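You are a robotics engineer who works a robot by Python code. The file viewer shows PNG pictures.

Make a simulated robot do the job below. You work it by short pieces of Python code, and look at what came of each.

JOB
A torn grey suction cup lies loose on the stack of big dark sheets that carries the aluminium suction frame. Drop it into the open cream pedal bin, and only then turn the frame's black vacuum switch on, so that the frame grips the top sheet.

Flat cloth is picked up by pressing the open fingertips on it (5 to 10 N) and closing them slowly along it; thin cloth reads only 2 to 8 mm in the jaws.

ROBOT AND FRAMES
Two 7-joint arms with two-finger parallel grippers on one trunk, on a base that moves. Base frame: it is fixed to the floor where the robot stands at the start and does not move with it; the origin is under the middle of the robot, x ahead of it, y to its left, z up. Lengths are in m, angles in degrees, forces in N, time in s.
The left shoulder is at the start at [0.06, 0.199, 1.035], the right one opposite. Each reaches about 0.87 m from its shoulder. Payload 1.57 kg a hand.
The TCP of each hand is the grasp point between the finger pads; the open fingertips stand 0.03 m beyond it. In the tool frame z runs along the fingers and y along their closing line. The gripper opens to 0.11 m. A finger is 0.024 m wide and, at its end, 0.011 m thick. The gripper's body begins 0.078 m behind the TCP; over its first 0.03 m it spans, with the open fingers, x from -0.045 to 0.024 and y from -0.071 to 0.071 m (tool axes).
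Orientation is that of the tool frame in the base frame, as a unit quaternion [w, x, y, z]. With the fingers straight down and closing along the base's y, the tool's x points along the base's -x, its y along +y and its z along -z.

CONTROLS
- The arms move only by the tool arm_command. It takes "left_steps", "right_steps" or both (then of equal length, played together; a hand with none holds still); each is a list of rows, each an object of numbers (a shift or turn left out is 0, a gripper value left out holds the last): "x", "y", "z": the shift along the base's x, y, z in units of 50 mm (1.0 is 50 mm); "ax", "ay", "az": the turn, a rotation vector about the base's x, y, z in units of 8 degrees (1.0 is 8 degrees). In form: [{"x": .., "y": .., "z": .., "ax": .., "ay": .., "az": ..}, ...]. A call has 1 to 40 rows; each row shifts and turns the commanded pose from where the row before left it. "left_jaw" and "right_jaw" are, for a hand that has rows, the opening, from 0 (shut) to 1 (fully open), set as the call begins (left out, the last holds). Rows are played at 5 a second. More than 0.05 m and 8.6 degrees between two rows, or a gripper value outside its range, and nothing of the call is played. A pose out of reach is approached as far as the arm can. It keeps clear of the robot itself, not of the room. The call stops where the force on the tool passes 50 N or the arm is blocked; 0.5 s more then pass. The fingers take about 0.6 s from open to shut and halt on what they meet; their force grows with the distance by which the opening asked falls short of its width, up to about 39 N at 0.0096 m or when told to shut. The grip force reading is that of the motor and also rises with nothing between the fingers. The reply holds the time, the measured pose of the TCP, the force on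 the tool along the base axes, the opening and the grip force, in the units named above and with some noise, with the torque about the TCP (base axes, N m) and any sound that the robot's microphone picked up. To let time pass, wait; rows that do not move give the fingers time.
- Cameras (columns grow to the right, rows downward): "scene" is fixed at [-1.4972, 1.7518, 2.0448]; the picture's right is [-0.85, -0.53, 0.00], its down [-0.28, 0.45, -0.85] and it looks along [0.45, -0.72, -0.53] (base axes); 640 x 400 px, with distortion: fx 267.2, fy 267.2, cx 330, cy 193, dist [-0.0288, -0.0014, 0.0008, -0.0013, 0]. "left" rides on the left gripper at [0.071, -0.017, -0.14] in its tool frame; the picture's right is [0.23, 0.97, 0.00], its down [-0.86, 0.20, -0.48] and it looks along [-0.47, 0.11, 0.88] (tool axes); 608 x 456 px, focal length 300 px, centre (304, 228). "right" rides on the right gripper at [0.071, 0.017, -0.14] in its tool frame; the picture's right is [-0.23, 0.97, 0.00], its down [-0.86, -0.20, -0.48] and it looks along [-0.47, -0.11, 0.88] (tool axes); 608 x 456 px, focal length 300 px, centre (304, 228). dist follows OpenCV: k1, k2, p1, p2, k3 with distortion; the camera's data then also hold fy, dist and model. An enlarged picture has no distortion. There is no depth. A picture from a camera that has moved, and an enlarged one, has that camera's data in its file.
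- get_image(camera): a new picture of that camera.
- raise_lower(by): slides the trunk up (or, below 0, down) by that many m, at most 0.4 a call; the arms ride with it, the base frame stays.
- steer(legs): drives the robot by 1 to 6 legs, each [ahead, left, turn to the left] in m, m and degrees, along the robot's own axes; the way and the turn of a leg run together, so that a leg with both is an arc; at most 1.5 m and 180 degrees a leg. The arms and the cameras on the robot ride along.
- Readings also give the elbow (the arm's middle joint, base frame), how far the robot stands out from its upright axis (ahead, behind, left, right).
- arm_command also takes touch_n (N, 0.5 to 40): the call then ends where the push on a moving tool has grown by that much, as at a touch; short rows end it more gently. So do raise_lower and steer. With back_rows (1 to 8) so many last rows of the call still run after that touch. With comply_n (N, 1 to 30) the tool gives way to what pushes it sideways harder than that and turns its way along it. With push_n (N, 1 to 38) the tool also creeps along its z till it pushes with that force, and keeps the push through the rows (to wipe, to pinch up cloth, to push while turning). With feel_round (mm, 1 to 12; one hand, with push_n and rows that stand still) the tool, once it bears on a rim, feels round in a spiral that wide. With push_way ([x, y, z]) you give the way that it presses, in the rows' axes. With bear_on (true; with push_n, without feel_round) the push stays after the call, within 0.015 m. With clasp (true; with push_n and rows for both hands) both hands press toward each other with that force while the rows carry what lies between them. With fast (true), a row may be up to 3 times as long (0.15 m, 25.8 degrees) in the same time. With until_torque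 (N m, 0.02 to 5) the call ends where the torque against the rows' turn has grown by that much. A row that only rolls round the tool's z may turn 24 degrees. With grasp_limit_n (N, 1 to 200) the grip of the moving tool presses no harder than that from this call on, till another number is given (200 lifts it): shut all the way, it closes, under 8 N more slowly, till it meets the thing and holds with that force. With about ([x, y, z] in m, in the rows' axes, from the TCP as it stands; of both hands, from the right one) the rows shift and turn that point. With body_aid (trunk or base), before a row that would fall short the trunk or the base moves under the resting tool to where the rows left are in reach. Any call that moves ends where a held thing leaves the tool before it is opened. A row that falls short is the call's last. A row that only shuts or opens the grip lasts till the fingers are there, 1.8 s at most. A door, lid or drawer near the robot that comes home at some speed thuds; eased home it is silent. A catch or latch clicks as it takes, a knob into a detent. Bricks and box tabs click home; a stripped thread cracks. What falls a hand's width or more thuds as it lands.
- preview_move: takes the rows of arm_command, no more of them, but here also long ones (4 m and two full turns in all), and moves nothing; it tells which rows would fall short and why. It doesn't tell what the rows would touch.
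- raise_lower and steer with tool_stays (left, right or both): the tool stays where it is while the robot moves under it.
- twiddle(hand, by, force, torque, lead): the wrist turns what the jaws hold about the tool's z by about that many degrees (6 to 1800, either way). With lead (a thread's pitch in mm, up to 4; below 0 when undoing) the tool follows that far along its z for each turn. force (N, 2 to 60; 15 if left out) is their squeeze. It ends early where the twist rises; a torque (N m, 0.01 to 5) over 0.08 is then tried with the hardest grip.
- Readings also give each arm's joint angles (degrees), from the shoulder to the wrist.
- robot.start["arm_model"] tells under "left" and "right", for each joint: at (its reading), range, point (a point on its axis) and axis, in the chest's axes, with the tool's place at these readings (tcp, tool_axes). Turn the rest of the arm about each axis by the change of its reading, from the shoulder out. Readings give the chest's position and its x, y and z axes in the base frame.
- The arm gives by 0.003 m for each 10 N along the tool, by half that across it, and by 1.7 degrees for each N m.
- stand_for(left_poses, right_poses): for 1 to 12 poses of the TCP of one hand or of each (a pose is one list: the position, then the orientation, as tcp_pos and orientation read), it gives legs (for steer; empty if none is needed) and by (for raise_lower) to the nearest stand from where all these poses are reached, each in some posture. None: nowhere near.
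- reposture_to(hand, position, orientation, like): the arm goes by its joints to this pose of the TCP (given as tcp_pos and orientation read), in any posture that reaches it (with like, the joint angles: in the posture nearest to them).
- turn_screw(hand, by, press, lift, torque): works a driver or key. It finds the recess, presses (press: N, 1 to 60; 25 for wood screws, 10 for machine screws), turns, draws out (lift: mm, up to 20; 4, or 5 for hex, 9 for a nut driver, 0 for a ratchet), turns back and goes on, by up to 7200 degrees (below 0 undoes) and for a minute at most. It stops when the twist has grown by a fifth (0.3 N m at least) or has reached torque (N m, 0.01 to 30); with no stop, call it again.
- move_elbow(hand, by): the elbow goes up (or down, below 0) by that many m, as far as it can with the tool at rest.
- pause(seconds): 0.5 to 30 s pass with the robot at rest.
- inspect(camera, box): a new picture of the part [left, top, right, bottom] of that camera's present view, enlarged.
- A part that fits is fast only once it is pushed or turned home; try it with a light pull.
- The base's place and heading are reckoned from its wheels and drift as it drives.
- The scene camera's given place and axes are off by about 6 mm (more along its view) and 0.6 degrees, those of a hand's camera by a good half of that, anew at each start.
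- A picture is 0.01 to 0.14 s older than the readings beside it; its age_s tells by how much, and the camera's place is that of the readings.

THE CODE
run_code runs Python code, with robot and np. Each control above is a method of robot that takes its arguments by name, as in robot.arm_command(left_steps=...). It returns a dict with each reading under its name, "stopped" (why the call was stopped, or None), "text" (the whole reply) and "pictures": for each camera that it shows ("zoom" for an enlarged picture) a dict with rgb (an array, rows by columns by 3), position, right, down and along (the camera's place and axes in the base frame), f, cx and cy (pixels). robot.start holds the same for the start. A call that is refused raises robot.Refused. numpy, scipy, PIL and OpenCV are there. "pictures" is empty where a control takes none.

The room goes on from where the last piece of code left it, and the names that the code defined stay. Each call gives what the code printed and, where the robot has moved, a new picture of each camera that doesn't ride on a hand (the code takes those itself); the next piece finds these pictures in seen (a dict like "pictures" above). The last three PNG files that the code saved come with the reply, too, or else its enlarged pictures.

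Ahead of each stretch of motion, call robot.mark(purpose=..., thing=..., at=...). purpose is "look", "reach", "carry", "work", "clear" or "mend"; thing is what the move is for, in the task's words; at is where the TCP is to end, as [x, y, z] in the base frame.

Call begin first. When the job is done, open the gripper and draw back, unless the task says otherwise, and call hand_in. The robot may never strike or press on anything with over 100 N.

Request:
begin()

```text
The code runs in /workdir/runs/start0.
t: 0.0
left_tcp_pos: [0.3004, 0.3814, 0.9406]
left_orientation: [0.0, -0.001, 1.0, -0.001]
left_force: [-0.9, -0.3, -0.2]
left_torque: [-0.02, -0.02, 0.03]
left_grip_width: 0.1098
left_grip_force: 0.0
left_joint angles: [35.5, 0.1, -2.0, 127.8, 0.2, 52.3, -37.5]
left_elbow: [0.0881, 0.2218, 1.3443]
right_tcp_pos: [0.3064, 0.0536, 0.9501]
right_orientation: [0.0, -0.001, 1.0, 0.0]
right_force: [-1.9, -11.9, -6.4]
right_torque: [0.44, -0.01, 0.09]
right_grip_width: 0.1102
right_grip_force: 0.3
right_joint angles: [-20.6, 8.1, 26.7, 116.7, -4.4, 56.1, 49.4]
right_elbow: [0.1239, -0.1561, 1.3364]
trunk travel left (down, up): [-0.53, 0.46]
robot x, y, heading: [0.0022, 0.0016, 0.0]
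stands out: [0.361, 0.291, 0.451, 0.284]
chest position: [0.0013, 0.0, 1.0331]
chest axes: [[1.0, 0.0005, -0.0003], [-0.0005, 1.0, 0.0006], [0.0003, -0.0006, 1.0]]
at 0 s; pictures: scene
```

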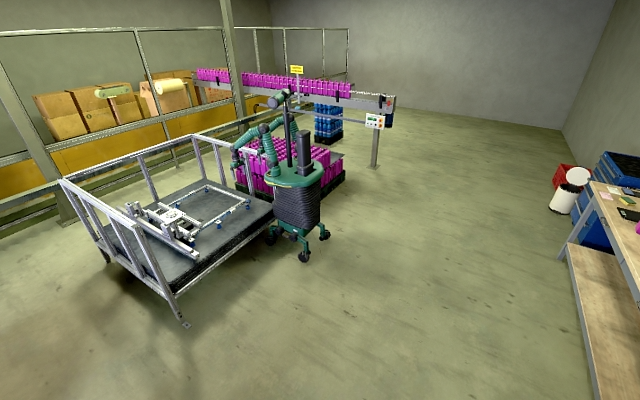

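```python
from PIL import Image
import cv2
print({k:v for k,v in robot.start.items() if k not in('pictures',)})
def save(p,n):
    Image.fromarray(p['rgb']).save(n)
def meta(p): return {k:v for k,v in p.items() if k!='rgb'}
print(meta(robot.start['pictures']['scene']))
z1=robot.inspect(camera='scene',box=[90,150,290,300]); save(z1['pictures']['zoom'],'z1.png'); print(meta(z1['pictures']['zoom']))
L0=robot.get_image(camera='left')['pictures']['left']; save(L0,'L0.png'); print(meta(L0))
R0=robot.get_image(camera='right')['pictures']['right']; save(R0,'R0.png'); print(meta(R0))
```

```text
{'stopped': None, 'text': 't: 0.0\nleft_tcp_pos: [0.3004, 0.3814, 0.9406]\nleft_orientation: [0.0, -0.001, 1.0, -0.001]\nleft_force: [-0.9, -0.3, -0.2]\nleft_torque: [-0.02, -0.02, 0.03]\nleft_grip_width: 0.1098\nleft_grip_force: 0.0\nleft_joint angles: [35.5, 0.1, -2.0, 127.8, 0.2, 52.3, -37.5]\nleft_elbow: [0.0881, 0.2218, 1.3443]\nright_tcp_pos: [0.3064, 0.0536, 0.9501]\nright_orientation: [0.0, -0.001, 1.0, 0.0]\nright_force: [-1.9, -11.9, -6.4]\nright_torque: [0.44, -0.01, 0.09]\nright_grip_width: 0.1102\nright_grip_force: 0.3\nright_joint angles: [-20.6, 8.1, 26.7, 116.7, -4.4, 56.1, 49.4]\nright_elbow: [0.1239, -0.1561, 1.3364]\ntrunk travel left (down, up): [-0.53, 0.46]\nrobot x, y, heading: [0.0022, 0.0016, 0.0]\nstands out: [0.361, 0.291, 0.451, 0.284]\nchest position: [0.0013, 0.0, 1.0331]\nchest axes: [[1.0, 0.0005, -0.0003], [-0.0005, 1.0, 0.0006], [0.0003, -0.0006, 1.0]]', 't': 0.0, 'left_tcp_pos': [0.3004, 0.3814, 0.9406], 'left_orientation': [0.0, -0.001, 1.0, -0.001], 'left_force': [-0.9, -0.3, -0.2], 'left_torque': [-0.02, -0.02, 0.03], 'left_grip_width': 0.1098, 'left_grip_force': 0.0, 'left_joint angles': [35.5, 0.1, -2.0, 127.8, 0.2, 52.3, -37.5], 'left_elbow': [0.0881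, 0.2218, 1.3443], 'right_tcp_pos': [0.3064, 0.0536, 0.9501], 'right_orientation': [0.0, -0.001, 1.0, 0.0], 'right_force': [-1.9, -11.9, -6.4], 'right_torque': [0.44, -0.01, 0.09], 'right_grip_width': 0.1102, 'right_grip_force': 0.3, 'right_joint angles': [-20.6, 8.1, 26.7, 116.7, -4.4, 56.1, 49.4], 'right_elbow': [0.1239, -0.1561, 1.3364], 'trunk travel left (down, up)': [-0.53, 0.46], 'robot x, y, heading': [0.0022, 0.0016, 0.0], 'stands out': [0.361, 0.291, 0.451, 0.284], 'chest position': [0.0013, 0.0, 1.0331], 'chest axes': [[1.0, 0.0005, -0.0003], [-0.0005, 1.0, 0.0006], [0.0003, -0.0006, 1.0]], 'arm_model': {'left': {'at': [35.51, 0.07, -1.95, 127.75, 0.15, 52.27, -37.49], 'range': [[-129.0, 129.0], [-18.0, 155.0], [-147.0, 147.0], [2.0, 147.0], [-164.0, 164.0], [-115.0, 115.0], [-172.0, 172.0]], 'point': [[0.0596, 0.1978, -0.0991], [0.0596, 0.1978, 0.0009], [0.0597, 0.198, 0.0941], [0.088, 0.2198, 0.3114], [0.1673, 0.2806, 0.2788], [0.2993, 0.3816, 0.1497], [0.2993, 0.3814, 0.0797]], 'axis': [[-0.0003, 0.0006, 1.0], [-0.5809, 0.814, -0.0007], [-0.0007, -0.0013, -1.0], [-0.6083, 0.7937, -0.0007], [-0.6272, -0.4801, 0.6133], [-0.6096, 0.7927, -0.0028], [-0.0003, 0.0033, 1.0]], 'slides': [False, False, False, False, False, False, False], 'tcp': [0.2993, 0.3808, -0.0933], 'tool_axes': [[-1.0, -0.0013, -0.0003], [-0.0013, 1.0, -0.0033], [0.0003, -0.0033, -1.0]]}, 'right': {'at': [-20.55, 8.12, 26.74, 116.7, -4.41, 56.13, 49.42], 'range': [[-129.0, 129.0], [-18.0, 155.0], [-147.0, 147.0], [2.0, 147.0], [-164.0, 164.0], [-115.0, 115.0], [-172.0, 172.0]], 'point': [[0.0596, -0.1966, -0.0989], [0.0596, -0.1965, 0.0011], [0.0719, -0.1919, 0.0934], [0.1244, -0.155, 0.3041], [0.1926, -0.0792, 0.2783], [0.306, 0.0535, 0.1609], [0.306, 0.0534, 0.0909]], 'axis': [[0.0003, -0.0006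, -1.0], [-0.3511, 0.9363, -0.0007], [0.132, 0.0502, 0.99], [-0.7307, 0.6798, 0.0629], [0.5391, 0.631, -0.5578], [-0.7607, 0.6491, -0.0009], [0.0003, -0.0011, -1.0]], 'slides': [False, False, False, False, False, False, False], 'tcp': [0.3061, 0.0532, -0.0821], 'tool_axes': [[-1.0, -0.0019, -0.0003], [-0.0019, 1.0, -0.0011], [0.0003, -0.0011, -1.0]]}}}
{'position': array([-1.4972,  1.7518,  2.0448]), 'right': array([-0.8451, -0.5346,  0.    ]), 'down': array([-0.283 ,  0.4474, -0.8483]), 'along': array([ 0.4535, -0.7169, -0.5295]), 'f': 267.2, 'cx': 330.0, 'cy': 193.0, 'fy': 267.2, 'dist': array([-0.0288, -0.0014,  0.0008, -0.0013,  0.    ]), 'model': 'radial', 'age_s': 0.11}
{'position': array([-1.4972,  1.7518,  2.0448]), 'right': array([-0.8451, -0.5346,  0.    ]), 'down': array([-0.283 ,  0.4474, -0.8483]), 'along': array([ 0.4535, -0.7169, -0.5295]), 'f': 688.0, 'cx': 688.8, 'cy': 113.8, 'age_s': 0.11}
{'position': array([0.2293, 0.365 , 1.0797]), 'right': array([-0.2297,  0.9732, -0.0015]), 'down': array([0.8547, 0.2024, 0.478 ]), 'along': array([ 0.4655,  0.1086, -0.8784]), 'f': 299.8, 'cx': 304.0, 'cy': 228.0, 'age_s': 0.126}
{'position': array([0.2337, 0.0693, 1.0907]), 'right': array([ 0.2243,  0.9745, -0.001 ]), 'down': array([ 0.8565, -0.1965,  0.4773]), 'along': array([ 0.465 , -0.108 , -0.8788]), 'f': 299.8, 'cx': 304.0, 'cy': 228.0, 'age_s': 0.105}
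at 0 s; pictures: z1.png, L0.png, R0.png
```

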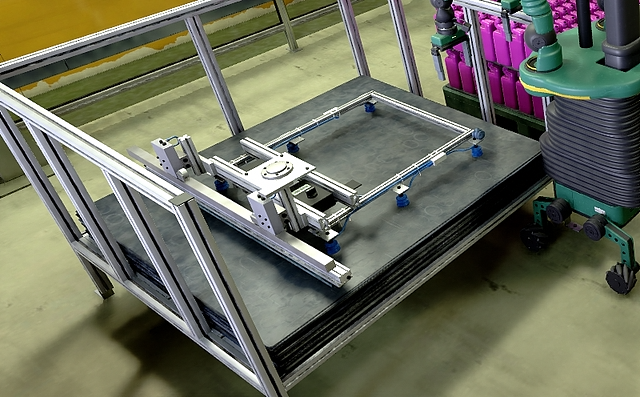

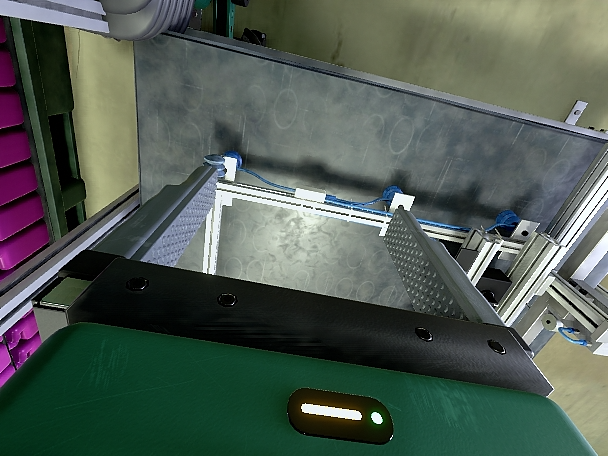

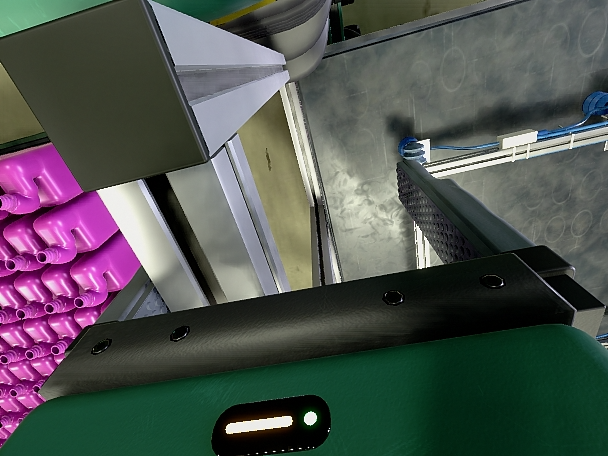

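```python
def zoom(cam,box,n):
    z=robot.inspect(camera=cam,box=box)['pictures']['zoom']; save(z,n); return z
za=zoom('scene',[200,110,300,200],'za.png')
zb=zoom('scene',[150,170,257,240],'zb.png')
zc=zoom('scene',[530,150,637,230],'zc.png')
for z in (za,zb,zc): print(meta(z),z['rgb'].shape)
```

```text
{'position': array([-1.4972,  1.7518,  2.0448]), 'right': array([-0.8451, -0.5346,  0.    ]), 'down': array([-0.283 ,  0.4474, -0.8483]), 'along': array([ 0.4535, -0.7169, -0.5295]), 'f': 1166.2, 'cx': 671.4, 'cy': 366.0, 'age_s': 0.11} (397, 640, 3)
{'position': array([-1.4972,  1.7518,  2.0448]), 'right': array([-0.8451, -0.5346,  0.    ]), 'down': array([-0.283 ,  0.4474, -0.8483]), 'along': array([ 0.4535, -0.7169, -0.5295]), 'f': 1496.0, 'cx': 1034.4, 'cy': 130.8, 'age_s': 0.11} (397, 640, 3)
{'position': array([-1.4972,  1.7518,  2.0448]), 'right': array([-0.8451, -0.5346,  0.    ]), 'down': array([-0.283 ,  0.4474, -0.8483]), 'along': array([ 0.4535, -0.7169, -0.5295]), 'f': 1260.0, 'cx': -924.6, 'cy': 214.9, 'age_s': 0.11} (397, 640, 3)
at 0 s; pictures: za.png, zb.png, zc.png
```

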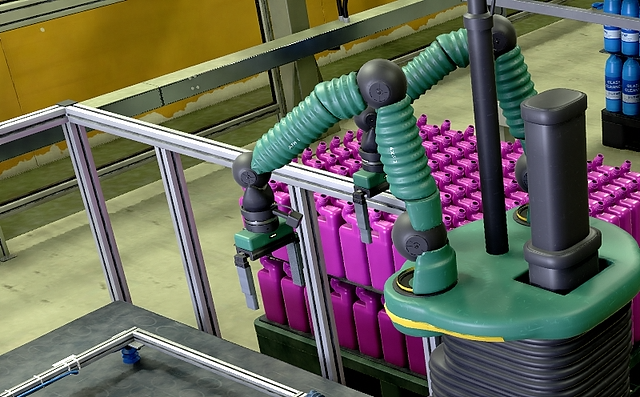

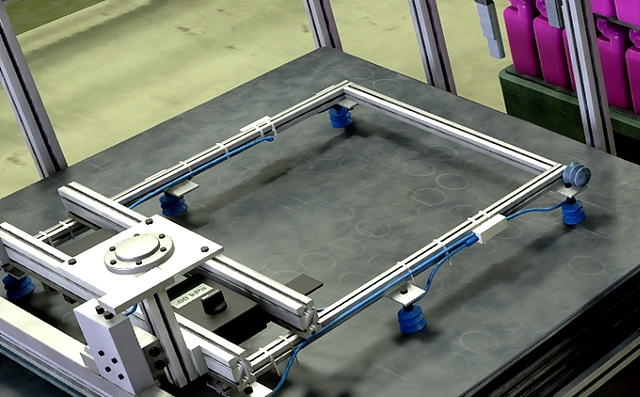

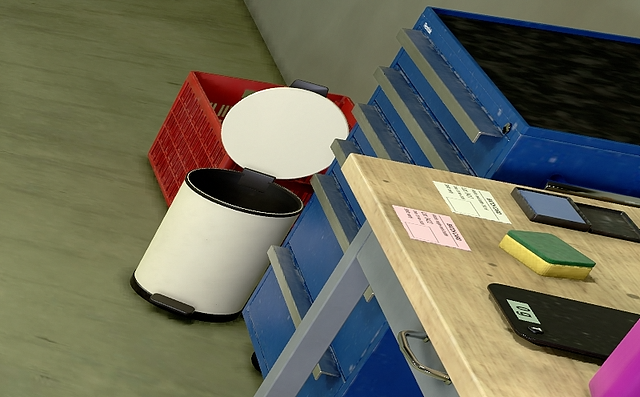

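```python
za=zoom('scene',[226,188,266,213],'za.png')
zb=zoom('left',[170,125,270,200],'zb.png')
zc=zoom('right',[365,115,465,190],'zc.png')
for z in (za,zb,zc): print(meta(z),z['rgb'].shape)
```

```text
{'position': array([-1.4972,  1.7518,  2.0448]), 'right': array([-0.8451, -0.5346,  0.    ]), 'down': array([-0.283 ,  0.4474, -0.8483]), 'along': array([ 0.4535, -0.7169, -0.5295]), 'f': 3788.2, 'cx': 1512.9, 'cy': 92.1, 'age_s': 0.11} (397, 640, 3)
{'position': array([0.2293, 0.365 , 1.0797]), 'right': array([-0.2297,  0.9732, -0.0015]), 'down': array([0.8547, 0.2024, 0.478 ]), 'along': array([ 0.4655,  0.1086, -0.8784]), 'f': 1822.8, 'cx': 814.7, 'cy': 626.2, 'age_s': 0.126} (456, 608, 3)
{'position': array([0.2337, 0.0693, 1.0907]), 'right': array([ 0.2243,  0.9745, -0.001 ]), 'down': array([ 0.8565, -0.1965,  0.4773]), 'along': array([ 0.465 , -0.108 , -0.8788]), 'f': 1822.8, 'cx': -370.9, 'cy': 687.0, 'age_s': 0.105} (456, 608, 3)
at 0 s; pictures: za.png, zb.png, zc.png
```

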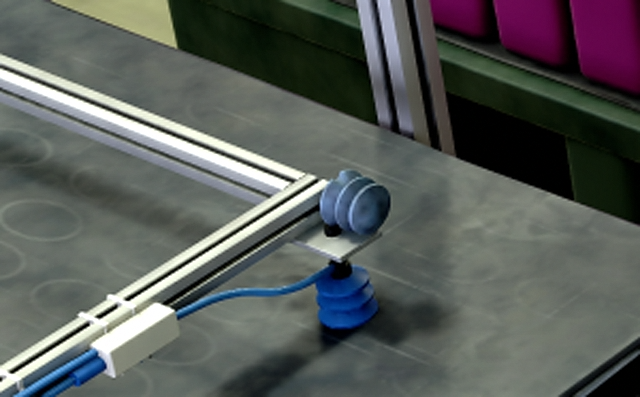

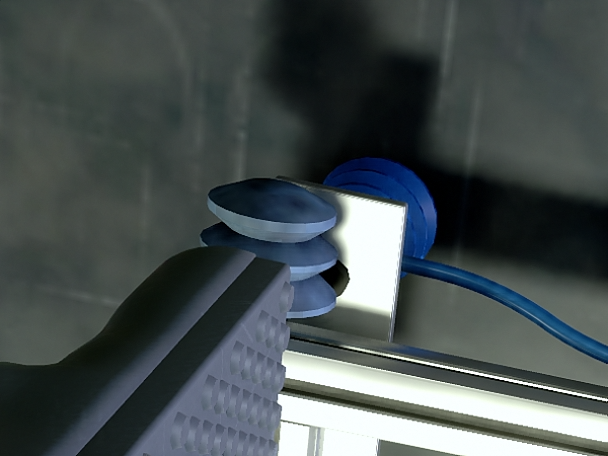

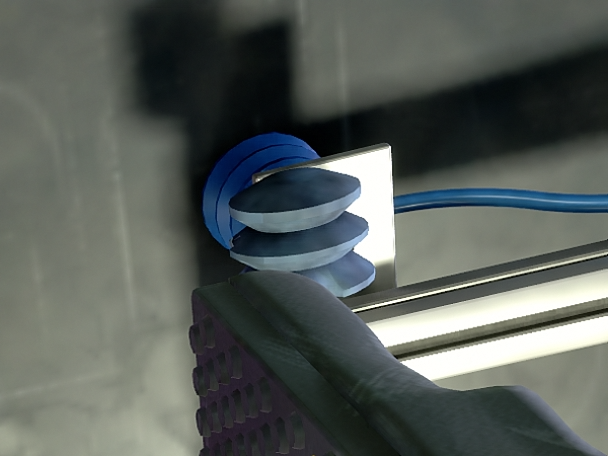

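```python
def ray(p,u,v):
    x=(u-p['cx'])/p['f']; y=(v-p['cy'])/p.get('fy',p['f'])
    if 'dist' in p and p['dist'] is not None:
        K=np.array([[p['f'],0,p['cx']],[0,p.get('fy',p['f']),p['cy']],[0,0,1]])
        x,y=cv2.undistortPoints(np.array([[[u,v]]],float),K,np.array(p['dist'],float))[0,0]
    d=np.array(p['right'])*x+np.array(p['down'])*y+np.array(p['along'])
    return np.array(p['position'],float),d/np.linalg.norm(d)
def tri(*obs):
    A=np.zeros((3,3));b=np.zeros(3);rs=[ray(*o) for o in obs]
    for o,d in rs:
        M=np.eye(3)-np.outer(d,d);A+=M;b+=M@o
    X=np.linalg.solve(A,b)
    return X.round(4),[round(float(np.linalg.norm(np.cross(X-o,d))),4) for o,d in rs]
def onz(p,u,v,z):
    o,d=ray(p,u,v); return (o+d*(z-o[2])/d[2]).round(4)
def proj(p,X):
    d=np.array(X,float)-np.array(p['position']); z=d@np.array(p['along'])
    x=d@np.array(p['right'])/z; y=d@np.array(p['down'])/z
    if 'dist' in p and p['dist'] is not None:
        k1,k2,p1,p2,k3=p['dist']; r2=x*x+y*y; s=1+k1*r2+k2*r2*r2
        x,y=x*s+2*p1*x*y+p2*(r2+2*x*x), y*s+p1*(r2+2*y*y)+2*p2*x*y
    return np.array([p['cx']+p['f']*x,p['cy']+p['f']*y])
print('cup face',tri((za,370,209),(zb,272,201),(zc,296,190)), tri((zb,272,201),(zc,296,190)))
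print('plate corner',tri((za,340,258),(zb,406,204),(zc,390,145)),tri((zb,406,204),(zc,390,145)))
print('plate corner2',tri((za,382,233),(zb,279,177),(zc,253,176)),tri((zb,279,177),(zc,253,176)))
cupS,cupL,cupR=za,zb,zc
za=zoom('scene',[160,207,215,241],'za.png')
zb=zoom('left',[440,200,580,335],'zb.png')
zc=zoom('scene',[95,185,215,275],'zc.png')
for z in (za,zb,zc): print(meta(z),z['rgb'].shape)
```

```text
cup face (array([0.423 , 0.245 , 0.5107]), [0.0159, 0.0112, 0.0088]) (array([0.4119, 0.238 , 0.5289]), [0.0035, 0.0035])
plate corner (array([0.4215, 0.2817, 0.4884]), [0.0146, 0.0103, 0.0082]) (array([0.411 , 0.2742, 0.5062]), [0.0032, 0.0032])
plate corner2 (array([0.4228, 0.2395, 0.486 ]), [0.0153, 0.0099, 0.0089]) (array([0.4129, 0.233 , 0.5013]), [0.0035, 0.0035])
{'position': array([-1.4972,  1.7518,  2.0448]), 'right': array([-0.8451, -0.5346,  0.    ]), 'down': array([-0.283 ,  0.4474, -0.8483]), 'along': array([ 0.4535, -0.7169, -0.5295]), 'f': 3035.4, 'cx': 1951.7, 'cy': -156.6, 'age_s': 0.11} (397, 640, 3)
{'position': array([0.2293, 0.365 , 1.0797]), 'right': array([-0.2297,  0.9732, -0.0015]), 'down': array([0.8547, 0.2024, 0.478 ]), 'along': array([ 0.4655,  0.1086, -0.8784]), 'f': 1012.6, 'cx': -391.8, 'cy': 94.6, 'age_s': 0.126} (456, 608, 3)
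{'position': array([-1.4972,  1.7518,  2.0448]), 'right': array([-0.8451, -0.5346,  0.    ]), 'down': array([-0.283 ,  0.4474, -0.8483]), 'along': array([ 0.4535, -0.7169, -0.5295]), 'f': 1149.0, 'cx': 1085.6, 'cy': 36.0, 'age_s': 0.11} (397, 640, 3)
at 0 s; pictures: za.png, zb.png, zc.png
```

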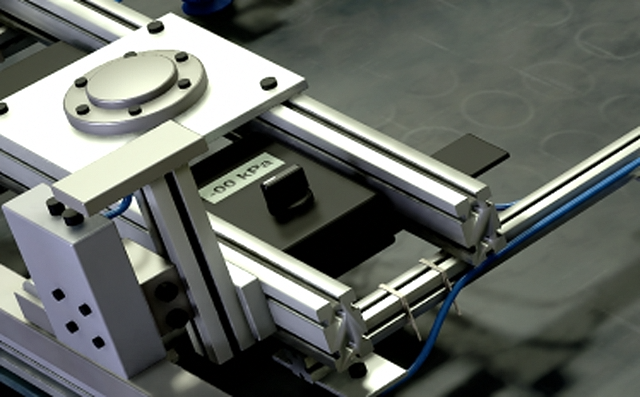

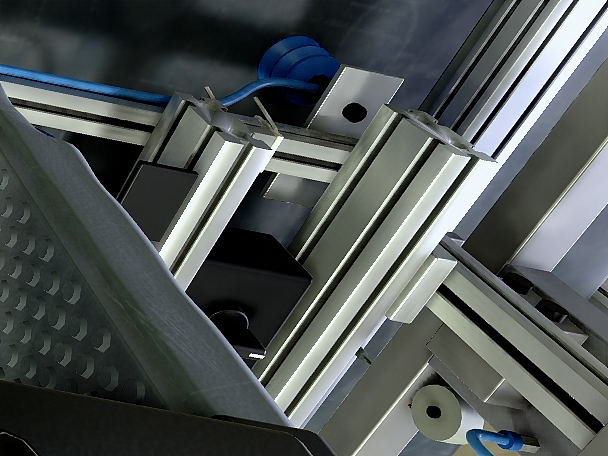

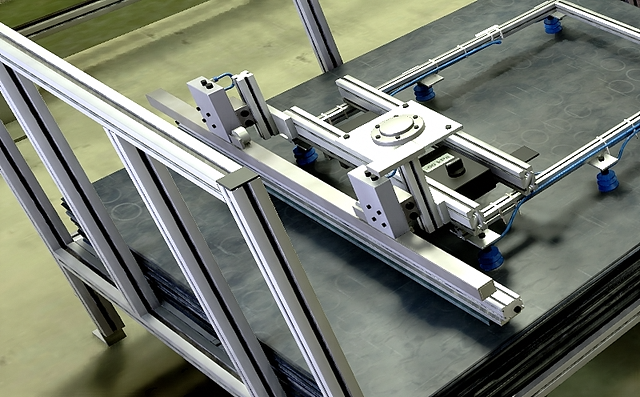

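```python
swS,swL=za,zb
print('knob',tri((swS,288,203),(swL,229,322)))
print('box corner',tri((swS,283,250),(swL,312,277)))
S0=robot.get_image(camera='scene')['pictures']['scene']
za=zoom('scene',[238,135,278,165],'za.png')
zb=zoom('right',[0,130,300,355],'zb.png')
zc=zoom('scene',[245,190,345,275],'zc.png')
for z in (za,zb,zc): print(meta(z),z['rgb'].shape)
for zt in (1.0,1.01,1.02,1.03):
    print(zt,[onz(R0,*uv,zt) for uv in [(207,160),(83,192),(148,2),(0,38)]])
print('foot',onz(S0,186,324,0),onz(S0,108,262,0))
print('bin',onz(S0,560,208,0),[onz(S0,571,188,h) for h in (0.25,0.3,0.35)])
print([proj(za,X) for X in ([0.3064,0.1136,0.92],[0.3064,-0.006,0.92])])
```

```text
knob (array([0.5827, 0.8764, 0.5572]), [0.0034, 0.0034])
box corner (array([0.5364, 0.9112, 0.5553]), [0.0031, 0.0031])
{'position': array([-1.4972,  1.7518,  2.0448]), 'right': array([-0.8451, -0.5346,  0.    ]), 'down': array([-0.283 ,  0.4474, -0.8483]), 'along': array([ 0.4535, -0.7169, -0.5295]), 'f': 3505.5, 'cx': 1266.9, 'cy': 765.1, 'age_s': 0.11} (397, 640, 3)
{'position': array([0.2337, 0.0693, 1.0907]), 'right': array([ 0.2243,  0.9745, -0.001 ]), 'down': array([ 0.8565, -0.1965,  0.4773]), 'along': array([ 0.465 , -0.108 , -0.8788]), 'f': 607.6, 'cx': 616.1, 'cy': 198.6, 'age_s': 0.105} (456, 608, 3)
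{'position': array([-1.4972,  1.7518,  2.0448]), 'right': array([-0.8451, -0.5346,  0.    ]), 'down': array([-0.283 ,  0.4474, -0.8483]), 'along': array([ 0.4535, -0.7169, -0.5295]), 'f': 1241.4, 'cx': 483.1, 'cy': 14.1, 'age_s': 0.11} (397, 640, 3)
1.0 [array([0.2519, 0.0345, 1.    ]), array([ 0.2528, -0.0085,  1.    ]), array([0.2119, 0.0351, 1.    ]), array([ 0.2102, -0.0054,  1.    ])]
1.01 [array([0.2499, 0.0383, 1.01  ]), array([0.2507, 0.    , 1.01  ]), array([0.2143, 0.0389, 1.01  ]), array([0.2128, 0.0029, 1.01  ])]
1.02 [array([0.2479, 0.0422, 1.02  ]), array([0.2486, 0.0086, 1.02  ]), array([0.2167, 0.0426, 1.02  ]), array([0.2154, 0.0111, 1.02  ])]
1.03 [array([0.2459, 0.046 , 1.03  ]), array([0.2465, 0.0172, 1.03  ]), array([0.2191, 0.0464, 1.03  ]), array([0.218 , 0.0193, 1.03  ])]
foot [0.1676 1.3155 0.    ] [1.4783 1.3549 0.    ]
bin [-2.5947 -2.3683  0.    ] [array([-2.6399, -2.5297,  0.25  ]), array([-2.6081, -2.4105,  0.3   ]), array([-2.5762, -2.2912,  0.35  ])]
[array([388.55318487, 373.38831998]), array([500.55075029, 315.79353085])]
at 0 s; pictures: za.png, zb.png, zc.png
```

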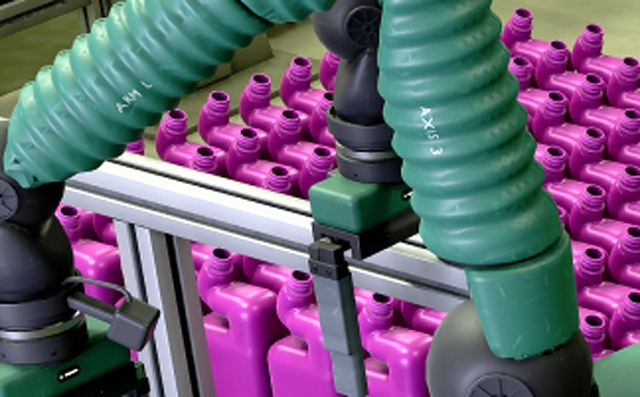

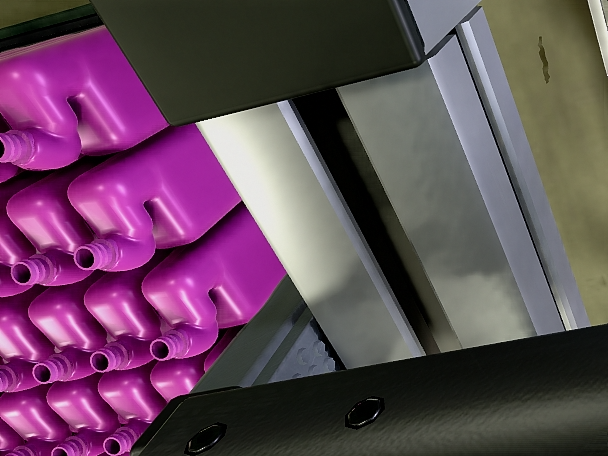

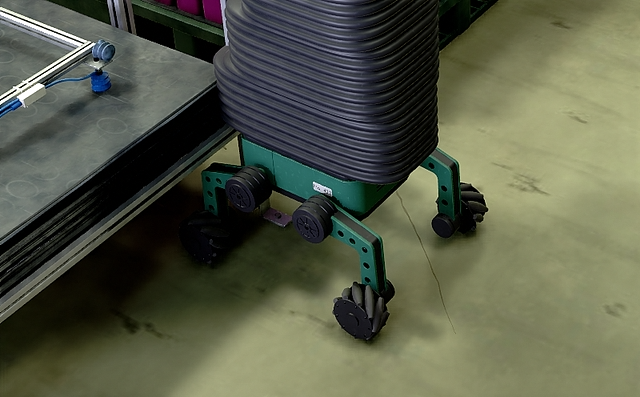

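```python
from scipy.spatial.transform import Rotation as Rot
from scipy.interpolate import PchipInterpolator
def q2R(q): return Rot.from_quat([q[1],q[2],q[3],q[0]])
def R2q(R):
    x,y,z,w=R.as_quat(); return [float(w),float(x),float(y),float(z)]
def rows_from(P,Rs=None):
    out=[]
    for i in range(1,len(P)):
        d=(np.array(P[i])-np.array(P[i-1]))/0.05
        r={'x':float(d[0]),'y':float(d[1]),'z':float(d[2])}
        if Rs is not None:
            a=np.degrees((Rs[i]*Rs[i-1].inv()).as_rotvec())/8
            r.update(ax=float(a[0]),ay=float(a[1]),az=float(a[2]))
        out.append(r)
    return out
def ease(n): 
    t=np.linspace(0,1,n+1); return t*t*(3-2*t)
def line(d,n,rv=None):
    s=ease(n); P=[np.array(d,float)*k for k in s]
    Rs=None if rv is None else [Rot.from_rotvec(np.radians(rv)*k) for k in s]
    return rows_from(P,Rs)
def show(r,keys=('left','right')):
    for k,v in r.items():
        if k in('pictures','text'): continue
        if k.startswith('left') and 'left' not in keys: continue
        if k.startswith('right') and 'right' not in keys: continue
        print(k,v)
RP=np.array([[0.3064,0.0536,0.950],[0.3064,0.045,0.952],[0.3064,0.036,0.968],[0.3064,0.030,1.0],[0.3064,0.026,1.04],[0.306,0.02,1.075],[0.305,0.0,1.095],[0.304,-0.04,1.10],[0.303,-0.085,1.10],[0.302,-0.13,1.10],[0.301,-0.165,1.10],[0.30,-0.19,1.10],[0.30,-0.20,1.10]])
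rr=rows_from(RP)
lr=line(np.array([0.428,0.24,0.67])-np.array([0.3004,0.3814,0.9406]),len(rr))
print(robot.preview_move(left_steps=lr,right_steps=rr)['text'])
```

```text
every row is in reach
at 0 s; pictures: scene
```

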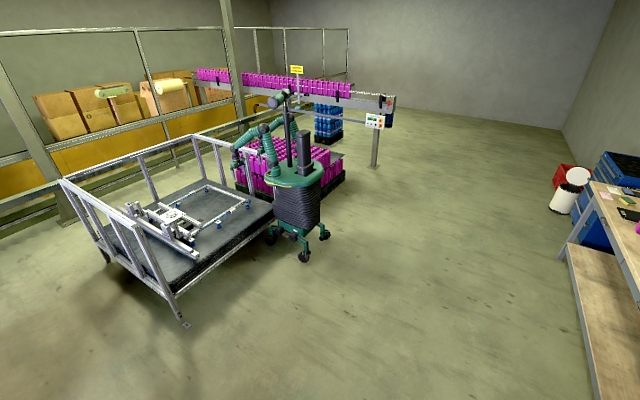

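```python
robot.mark(purpose='reach',thing='torn grey suction cup',at=[0.428,0.24,0.545])
r=robot.arm_command(left_steps=lr,right_steps=rr,left_jaw=0.7); show(r)
L1=robot.get_image(camera='left')['pictures']['left']; save(L1,'L1.png'); print(meta(L1))
u,v=proj(L1,[0.428,0.24,0.527]); print(u,v)
L1z=zoom('left',[int(u-70),int(v-52),int(u+70),int(v+53)],'L1z.png'); print(meta(L1z))
```

```text
stopped None
t 4.6
left_tcp_pos [0.4285, 0.2392, 0.6718]
left_orientation [0.0, -0.001, 1.0, 0.0]
left_force [0.4, -0.4, 0.2]
left_torque [-0.03, 0.04, 0.02]
left_grip_width 0.077
left_grip_force 0.0
left_joint angles [6.9, 50.0, 0.6, 116.3, -1.7, 13.6, -4.7]
left_elbow [0.319, 0.2309, 1.2057]
right_tcp_pos [0.3002, -0.202, 1.1022]
right_orientation [-0.001, -0.001, 1.0, 0.0]
right_force [-0.3, -0.4, 0.2]
right_torque [-0.02, 0.01, -0.03]
right_grip_width 0.1101
right_grip_force 0.1
right_joint angles [89.2, 49.0, 134.0, 115.0, -33.6, 101.4, 49.0]
right_elbow [0.0888, -0.4126, 1.2575]
left joints allow a turn about the tool's z of [220.0, -230.0]
right joints allow a turn about the tool's z of [150.0, -240.0]
trunk travel left (down, up) [-0.53, 0.46]
robot x, y, heading [0.0022, 0.0016, 0.0]
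stands out [0.473, 0.29, 0.294, 0.494]
chest position [0.0024, 0.0024, 1.0321]
chest axes [[1.0, 0.0005, -0.0016], [-0.0005, 1.0, 0.0004], [0.0016, -0.0004, 1.0]]
{'position': array([0.357 , 0.2228, 0.8109]), 'right': array([-0.2294,  0.9733, -0.0013]), 'down': array([0.8545, 0.202 , 0.4784]), 'along': array([ 0.466 ,  0.1086, -0.8781]), 'f': 299.8, 'cx': 304.0, 'cy': 228.0, 'age_s': 0.131}
304.8674319835976 152.4042671693665
{'position': array([0.357 , 0.2228, 0.8109]), 'right': array([-0.2294,  0.9733, -0.0013]), 'down': array([0.8545, 0.202 , 0.4784]), 'along': array([ 0.466 ,  0.1086, -0.8781]), 'f': 1302.0, 'cx': 304.0, 'cy': 555.9, 'age_s': 0.131}
at 5 s; pictures: scene, L1.png, L1z.png
```

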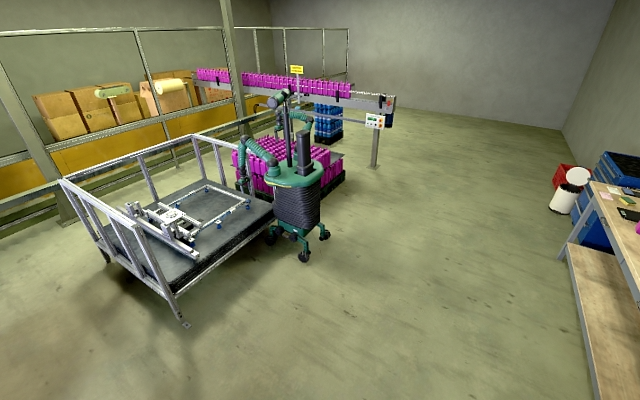

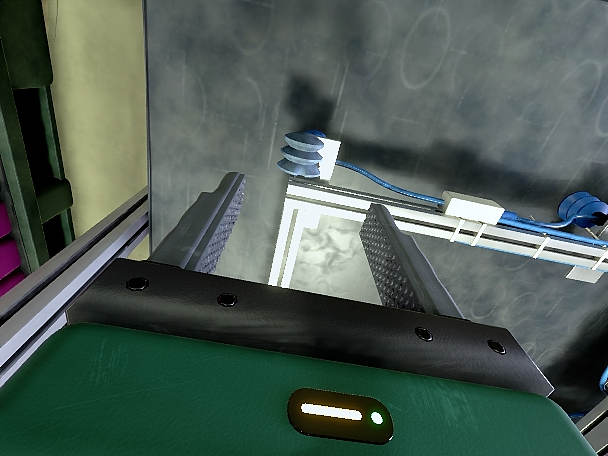

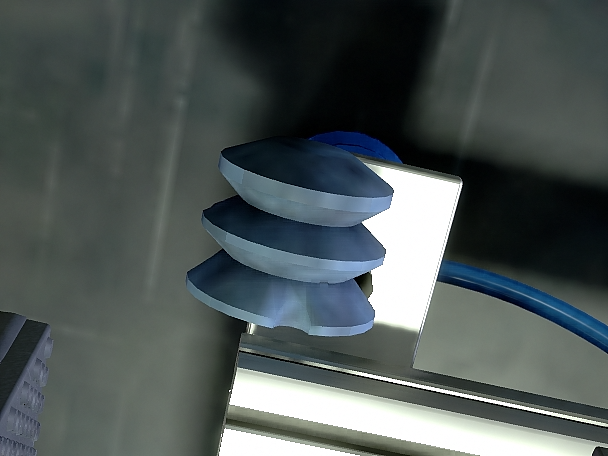

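```python
print('plate corner',tri((L1z,462,180),(cupL,406,204)),tri((L1z,462,180),(cupR,390,145)),tri((L1z,462,180),(cupL,406,204),(cupR,390,145)))
print('rib1 centre',tri((L1z,306,181),(cupL,272,208)),tri((L1z,306,181),(cupR,296,198)))
for z in (0.52,0.527,0.535):
    print(z,[onz(L1z,*uv,z) for uv in [(219,160),(393,200),(202,218),(385,257),(187,281),(374,321)]])
print('profile corner',[onz(L1z,241,335,z) for z in (0.52,0.53,0.54)])
r1=r
Lf=zoom('left',[200,140,420,305],'Lf.png')
T=np.array(r['left_tcp_pos']);Rt=q2R(r['left_orientation']);w=r['left_grip_width']/2
im=Lf['rgb'].copy()
for sx in(-1,1):
  for sy in(-1,1):
    for th in (0,0.011):
      uv=proj(Lf,T+Rt.apply([sx*0.012,sy*(w+th),0.03])); cv2.circle(im,tuple(int(round(a)) for a in uv),2,(255,0,0),-1)
Image.fromarray(im).save('Lf.png')
za=zoom('scene',[220,170,280,215],'za.png')
im=za['rgb'].copy()
for sx in(-1,1):
  for sy in(-1,1):
    for th in (0,0.011):
      uv=proj(za,T+Rt.apply([sx*0.012,sy*(w+th),0.03])); cv2.circle(im,tuple(int(round(a)) for a in uv),2,(255,0,0),-1)
Image.fromarray(im).save('za.png'); print(meta(za)); S1z=za
```

```text
plate corner (array([0.415 , 0.2738, 0.5036]), [0.0002, 0.0002]) (array([0.4143, 0.277 , 0.4929]), [0.003, 0.003]) (array([0.4127, 0.2741, 0.5041]), [0.0021, 0.0022, 0.0043])
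rib1 centre (array([0.4186, 0.2374, 0.526 ]), [0.0001, 0.0001]) (array([0.4166, 0.2388, 0.5204]), [0.0033, 0.0033])
0.52 [array([0.4199, 0.2181, 0.52  ]), array([0.4195, 0.2574, 0.52  ]), array([0.4331, 0.217 , 0.52  ]), array([0.4322, 0.2589, 0.52  ]), array([0.448 , 0.2164, 0.52  ]), array([0.4473, 0.2603, 0.52  ])]
0.527 [array([0.4183, 0.2183, 0.527 ]), array([0.418 , 0.2565, 0.527 ]), array([0.4313, 0.2171, 0.527 ]), array([0.4304, 0.2581, 0.527 ]), array([0.4458, 0.2166, 0.527 ]), array([0.4452, 0.2594, 0.527 ])]
0.535 [array([0.4166, 0.2184, 0.535 ]), array([0.4163, 0.2556, 0.535 ]), array([0.4292, 0.2173, 0.535 ]), array([0.4284, 0.2571, 0.535 ]), array([0.4433, 0.2167, 0.535 ]), array([0.4427, 0.2584, 0.535 ])]
profile corner [array([0.4577, 0.2311, 0.52  ]), array([0.4543, 0.2308, 0.53  ]), array([0.4508, 0.2305, 0.54  ])]
{'position': array([-1.4972,  1.7518,  2.0448]), 'right': array([-0.8451, -0.5346,  0.    ]), 'down': array([-0.283 ,  0.4474, -0.8483]), 'along': array([ 0.4535, -0.7169, -0.5295]), 'f': 2348.7, 'cx': 1025.0, 'cy': 203.1, 'age_s': 0.115}
at 5 s; pictures: Lf.png, za.png
```

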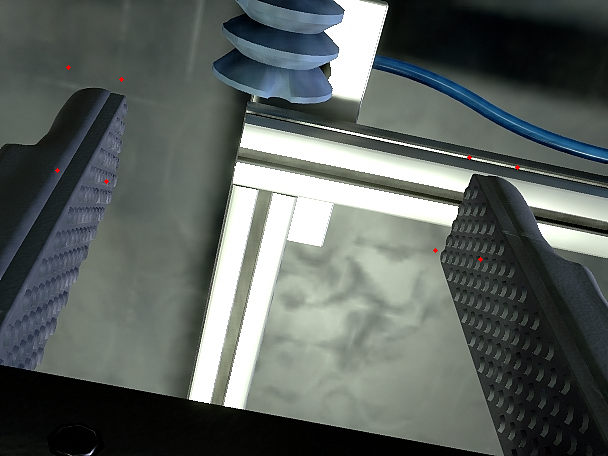

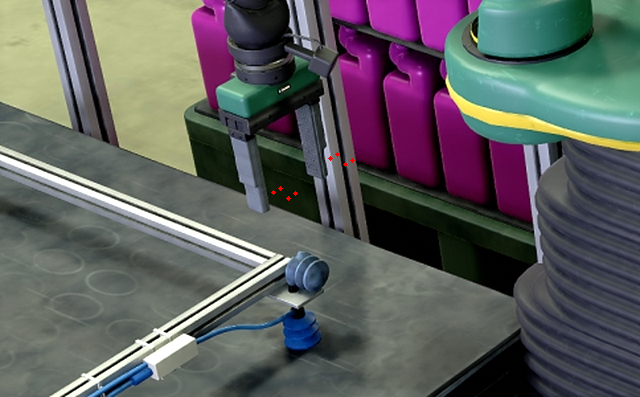

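```python
Xtip=T+Rt.apply([0,w+0.011,0.03])
print(proj(S1z,Xtip))
zt=zoom('scene',[236,186,256,206],'zt.png'); print(meta(zt)); print(proj(zt,Xtip),proj(zt,T+Rt.apply([0,-w,0.03])))
```

```text
[280.16878391 194.84120491]
{'position': array([-1.4972,  1.7518,  2.0448]), 'right': array([-0.8451, -0.5346,  0.    ]), 'down': array([-0.283 ,  0.4474, -0.8483]), 'along': array([ 0.4535, -0.7169, -0.5295]), 'f': 3788.2, 'cx': 1513.5, 'cy': 156.1, 'age_s': 0.115}
[312.16751276 142.7794535 ] [405.09861686  88.35078309]
at 5 s; pictures: zt.png
```

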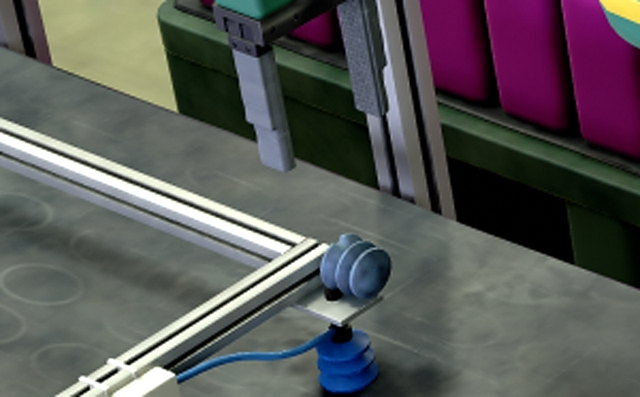

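```python
o,d_obs=ray(zt,276,168); d_true=(Xtip-o)/np.linalg.norm(Xtip-o)
ax=np.cross(d_obs,d_true); Rc=Rot.from_rotvec(ax); print(np.degrees(ax))
def fixS(p):
    q=dict(p)
    for k in('right','down','along'): q[k]=Rc.apply(np.array(p[k]))
    return q
print('plate corner',tri((fixS(cupS),340,258),(L1z,462,180)),tri((fixS(cupS),340,258),(L1z,462,180),(cupL,406,204)))
print('rib1',tri((fixS(cupS),369,209),(L1z,306,181)))
print('bolt top',tri((fixS(cupS),333,226),(cupL,335,278)))
print('knob',tri((fixS(swS),288,203),(swL,229,322)))
print('box corner',tri((fixS(swS),283,250),(swL,312,277)))
zbin=zoom('scene',[540,160,600,220],'zbin.png'); print(meta(zbin))
zw=zoom('scene',[320,60,640,300],'zw.png'); print(meta(zw))
```

```text
[-0.38550786 -0.04668453 -0.48042067]
plate corner (array([0.4134, 0.2724, 0.5076]), [0.001, 0.001]) (array([0.4136, 0.2731, 0.5075]), [0.0016, 0.0006, 0.0014])
rib1 (array([0.4173, 0.2365, 0.5284]), [0.0011, 0.0011])
bolt top (array([0.4385, 0.2552, 0.5164]), [0.0022, 0.0022])
knob (array([0.5667, 0.8552, 0.5757]), [0.0001, 0.0001])
box corner (array([0.5227, 0.8896, 0.5726]), [0.0005, 0.0005])
{'position': array([-1.4972,  1.7518,  2.0448]), 'right': array([-0.8451, -0.5346,  0.    ]), 'down': array([-0.283 ,  0.4474, -0.8483]), 'along': array([ 0.4535, -0.7169, -0.5295]), 'f': 1701.9, 'cx': -1258.7, 'cy': 219.6, 'age_s': 0.115}
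{'position': array([-1.4972,  1.7518,  2.0448]), 'right': array([-0.8451, -0.5346,  0.    ]), 'down': array([-0.283 ,  0.4474, -0.8483]), 'along': array([ 0.4535, -0.7169, -0.5295]), 'f': 415.8, 'cx': 77.9, 'cy': 221.1, 'age_s': 0.115}
at 5 s; pictures: zbin.png, zw.png
```

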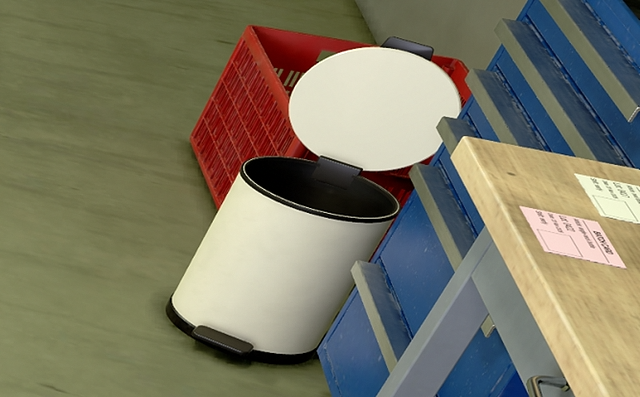

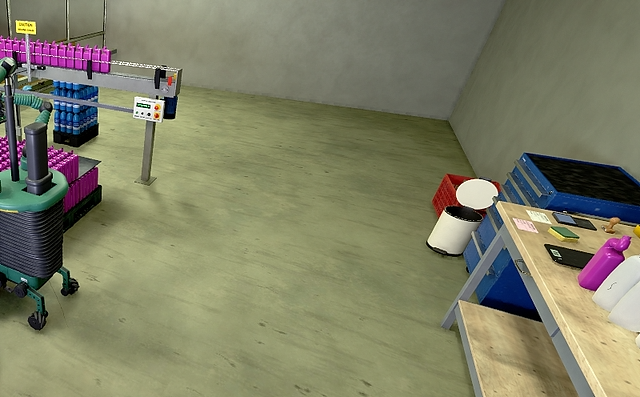

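```python
goal=np.array([0.430,0.237,0.549])
robot.mark(purpose='reach',thing='torn grey suction cup',at=goal.tolist())
r=robot.arm_command(left_steps=line(goal-np.array([0.4283,0.2395,0.6712]),7)); show(r,('left',))
L2=robot.get_image(camera='left')['pictures']['left']; save(L2,'L2.png')
L2z=zoom('left',[210,125,410,275],'L2z.png')
zt=zoom('scene',[236,186,256,206],'zt.png')
```

```text
stopped None
t 6.4
left_tcp_pos [0.4275, 0.2372, 0.5467]
left_orientation [-0.001, -0.001, 1.0, 0.0]
left_force [-0.3, -0.4, -0.5]
left_torque [-0.03, -0.01, 0.0]
left_grip_width 0.077
left_grip_force 0.1
left_joint angles [6.1, 72.0, 0.2, 102.9, -1.6, 5.1, -4.3]
left_elbow [0.3654, 0.2301, 1.0973]
left joints allow a turn about the tool's z of [230.0, -240.0]
trunk travel left (down, up) [-0.53, 0.46]
robot x, y, heading [0.0022, 0.0016, 0.0]
stands out [0.474, 0.29, 0.291, 0.494]
chest position [0.0027, 0.0024, 1.0321]
chest axes [[1.0, 0.0005, -0.0019], [-0.0005, 1.0, 0.0005], [0.0019, -0.0005, 1.0]]
at 6 s; pictures: scene, L2.png, L2z.png, zt.png
```

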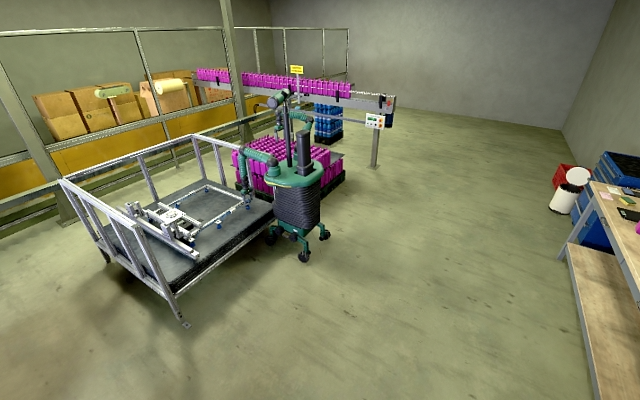

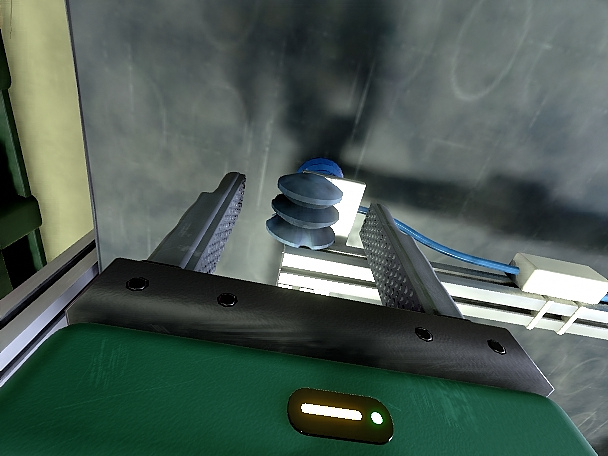

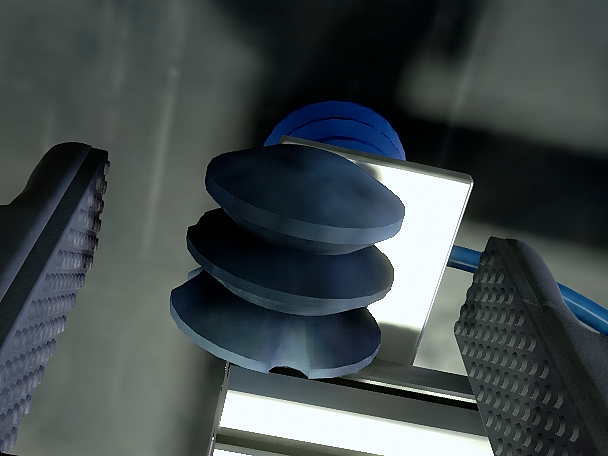

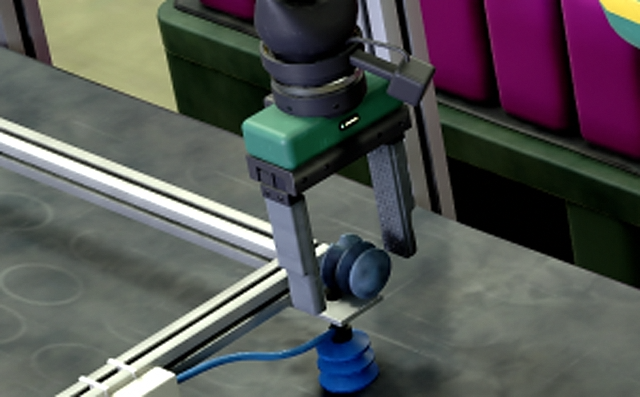

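```python
print('plate corner',tri((L2z,473,178),(L1z,462,180)))
print('rib1',tri((L2z,305,199),(L1z,306,181)),'rib2',tri((L2z,290,259),(L1z,293,238)))
r=robot.arm_command(left_steps=[{}],left_jaw=0.0,grasp_limit_n=15); show(r,('left',))
L3z=zoom('left',[210,125,410,275],'L3z.png')
zt=zoom('scene',[236,186,256,206],'zt.png')
```

```text
plate corner (array([0.4152, 0.2751, 0.4987]), [0.0009, 0.0009])
rib1 (array([0.4194, 0.2381, 0.5215]), [0.0006, 0.0006]) rib2 (array([0.432 , 0.2381, 0.5226]), [0.0006, 0.0006])
stopped None
t 9.0
left_tcp_pos [0.429, 0.2368, 0.5473]
left_orientation [-0.002, -0.002, 1.0, -0.001]
left_force [0.8, 0.4, 1.4]
left_mean force [0.1, 0.02, 0.08]
left_torque [0.02, -0.02, 0.0]
left_grip_width 0.0399
left_grip_force 14.3
left_joint angles [6.1, 72.0, 0.3, 102.6, -1.7, 5.5, -4.3]
left_elbow [0.3654, 0.2301, 1.0973]
left joints allow a turn about the tool's z of [230.0, -240.0]
trunk travel left (down, up) [-0.53, 0.46]
robot x, y, heading [0.0022, 0.0016, 0.0]
stands out [0.475, 0.29, 0.291, 0.494]
chest position [0.0026, 0.0024, 1.0321]
chest axes [[1.0, 0.0005, -0.0018], [-0.0005, 1.0, 0.0004], [0.0018, -0.0004, 1.0]]
at 9 s; pictures: scene, L3z.png, zt.png
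```

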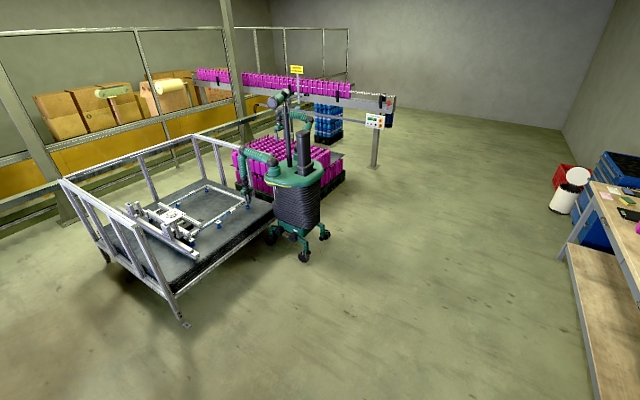

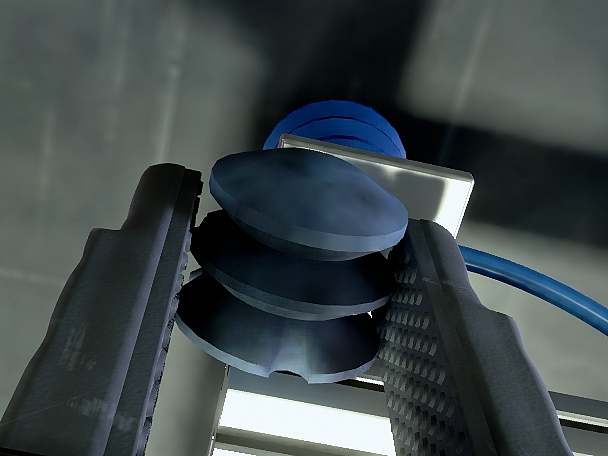

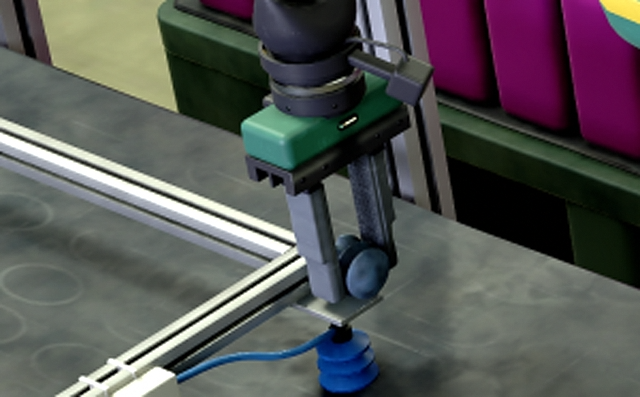

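```python
from scipy.optimize import least_squares
zb_=fixS(zbin); zw_=fixS(zw)
rim=[(240,172),(250,159),(290,156),(380,186),(400,208),(385,221),(350,222),(290,206),(258,191)]
base=[(166,312),(176,330),(262,363),(290,365),(316,359)]
def res(p):
    cx,cy,h,r1,r0=p
    return [np.hypot(*(onz(zb_,u,v,h)[:2]-[cx,cy]))-r1 for u,v in rim]+[np.hypot(*(onz(zb_,u,v,0)[:2]-[cx,cy]))-r0 for u,v in base]+[0.5*(r1-r0)]
s=least_squares(res,[-2.6,-2.4,0.3,0.13,0.13],diff_step=1e-2); print(s.x,np.round(s.fun,3))
print('pedal',onz(zb_,222,340,0.03),'hinge',onz(zb_,340,168,s.x[2]))
print('cabinet floor corner',onz(zw_,468,272,0),'cabinet low corner',onz(zb_,318,352,0.1),[onz(zw_,525,153,h) for h in(0.8,0.9,1.0)])
print('bench leg',onz(zw_,445,326,0),[onz(zw_,496,203,h) for h in(0.8,0.9,1.0)])
print('crate',onz(zb_,191,140,0),onz(zb_,217,208,0))
print('conveyor leg',onz(zw_,145,182,0),'pallet',onz(zw_,101,200,0),onz(zw_,64,230,0))
robot.mark(purpose='carry',thing='torn grey suction cup',at=[float(s.x[0]),float(s.x[1]),0.38])
r=robot.arm_command(left_steps=line([0,0,0.15],8)); show(r,('left',))
L4z=zoom('left',[210,125,410,275],'L4z.png')
zt=zoom('scene',[140,160,280,270],'zt.png')
```

```text
[-2.62324576 -2.36276208  0.34073218  0.12918626  0.12872289] [-0.004 -0.004  0.007  0.    -0.005 -0.001  0.005  0.001  0.001 -0.005
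  0.006 -0.002 -0.002  0.003  0.   ]
pedal [-2.5737 -2.2352  0.03  ] hinge [-2.6717 -2.487   0.3407]
cabinet floor corner [-2.7495 -2.0539  0.    ] cabinet low corner [-2.691  -2.1465  0.1   ] [array([-2.8668, -2.6967,  0.8   ]), array([-2.7568, -2.3393,  0.9   ]), array([-2.6468, -1.982 ,  1.    ])]
bench leg [-2.5311 -1.2406  0.    ] [array([-2.5105, -1.5225,  0.8   ]), array([-2.4291, -1.2595,  0.9   ]), array([-2.3477, -0.9965,  1.    ])]
crate [-2.6118 -3.3148  0.    ] [-2.634  -2.9428  0.    ]
conveyor leg [ 0.0556 -2.1701  0.    ] pallet [ 0.2666 -1.5479  0.    ] [ 0.2752 -0.8751  0.    ]
stopped None
t 11.1
left_tcp_pos [0.4286, 0.2354, 0.6971]
left_orientation [-0.002, -0.002, 1.0, 0.0]
left_force [0.3, 0.7, -0.7]
left_torque [0.01, 0.01, 0.0]
left_grip_width 0.0399
left_grip_force 14.4
left_joint angles [6.3, 45.2, 0.6, 117.9, -1.5, 17.0, -4.3]
left_elbow [0.3015, 0.2256, 1.2283]
left joints allow a turn about the tool's z of [220.0, -220.0]
trunk travel left (down, up) [-0.53, 0.46]
robot x, y, heading [0.0022, 0.0016, 0.0]
stands out [0.474, 0.29, 0.29, 0.494]
chest position [0.0026, 0.0024, 1.0321]
chest axes [[1.0, 0.0005, -0.0019], [-0.0005, 1.0, 0.0004], [0.0019, -0.0004, 1.0]]
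at 11 s; pictures: scene, L4z.png, zt.png
```

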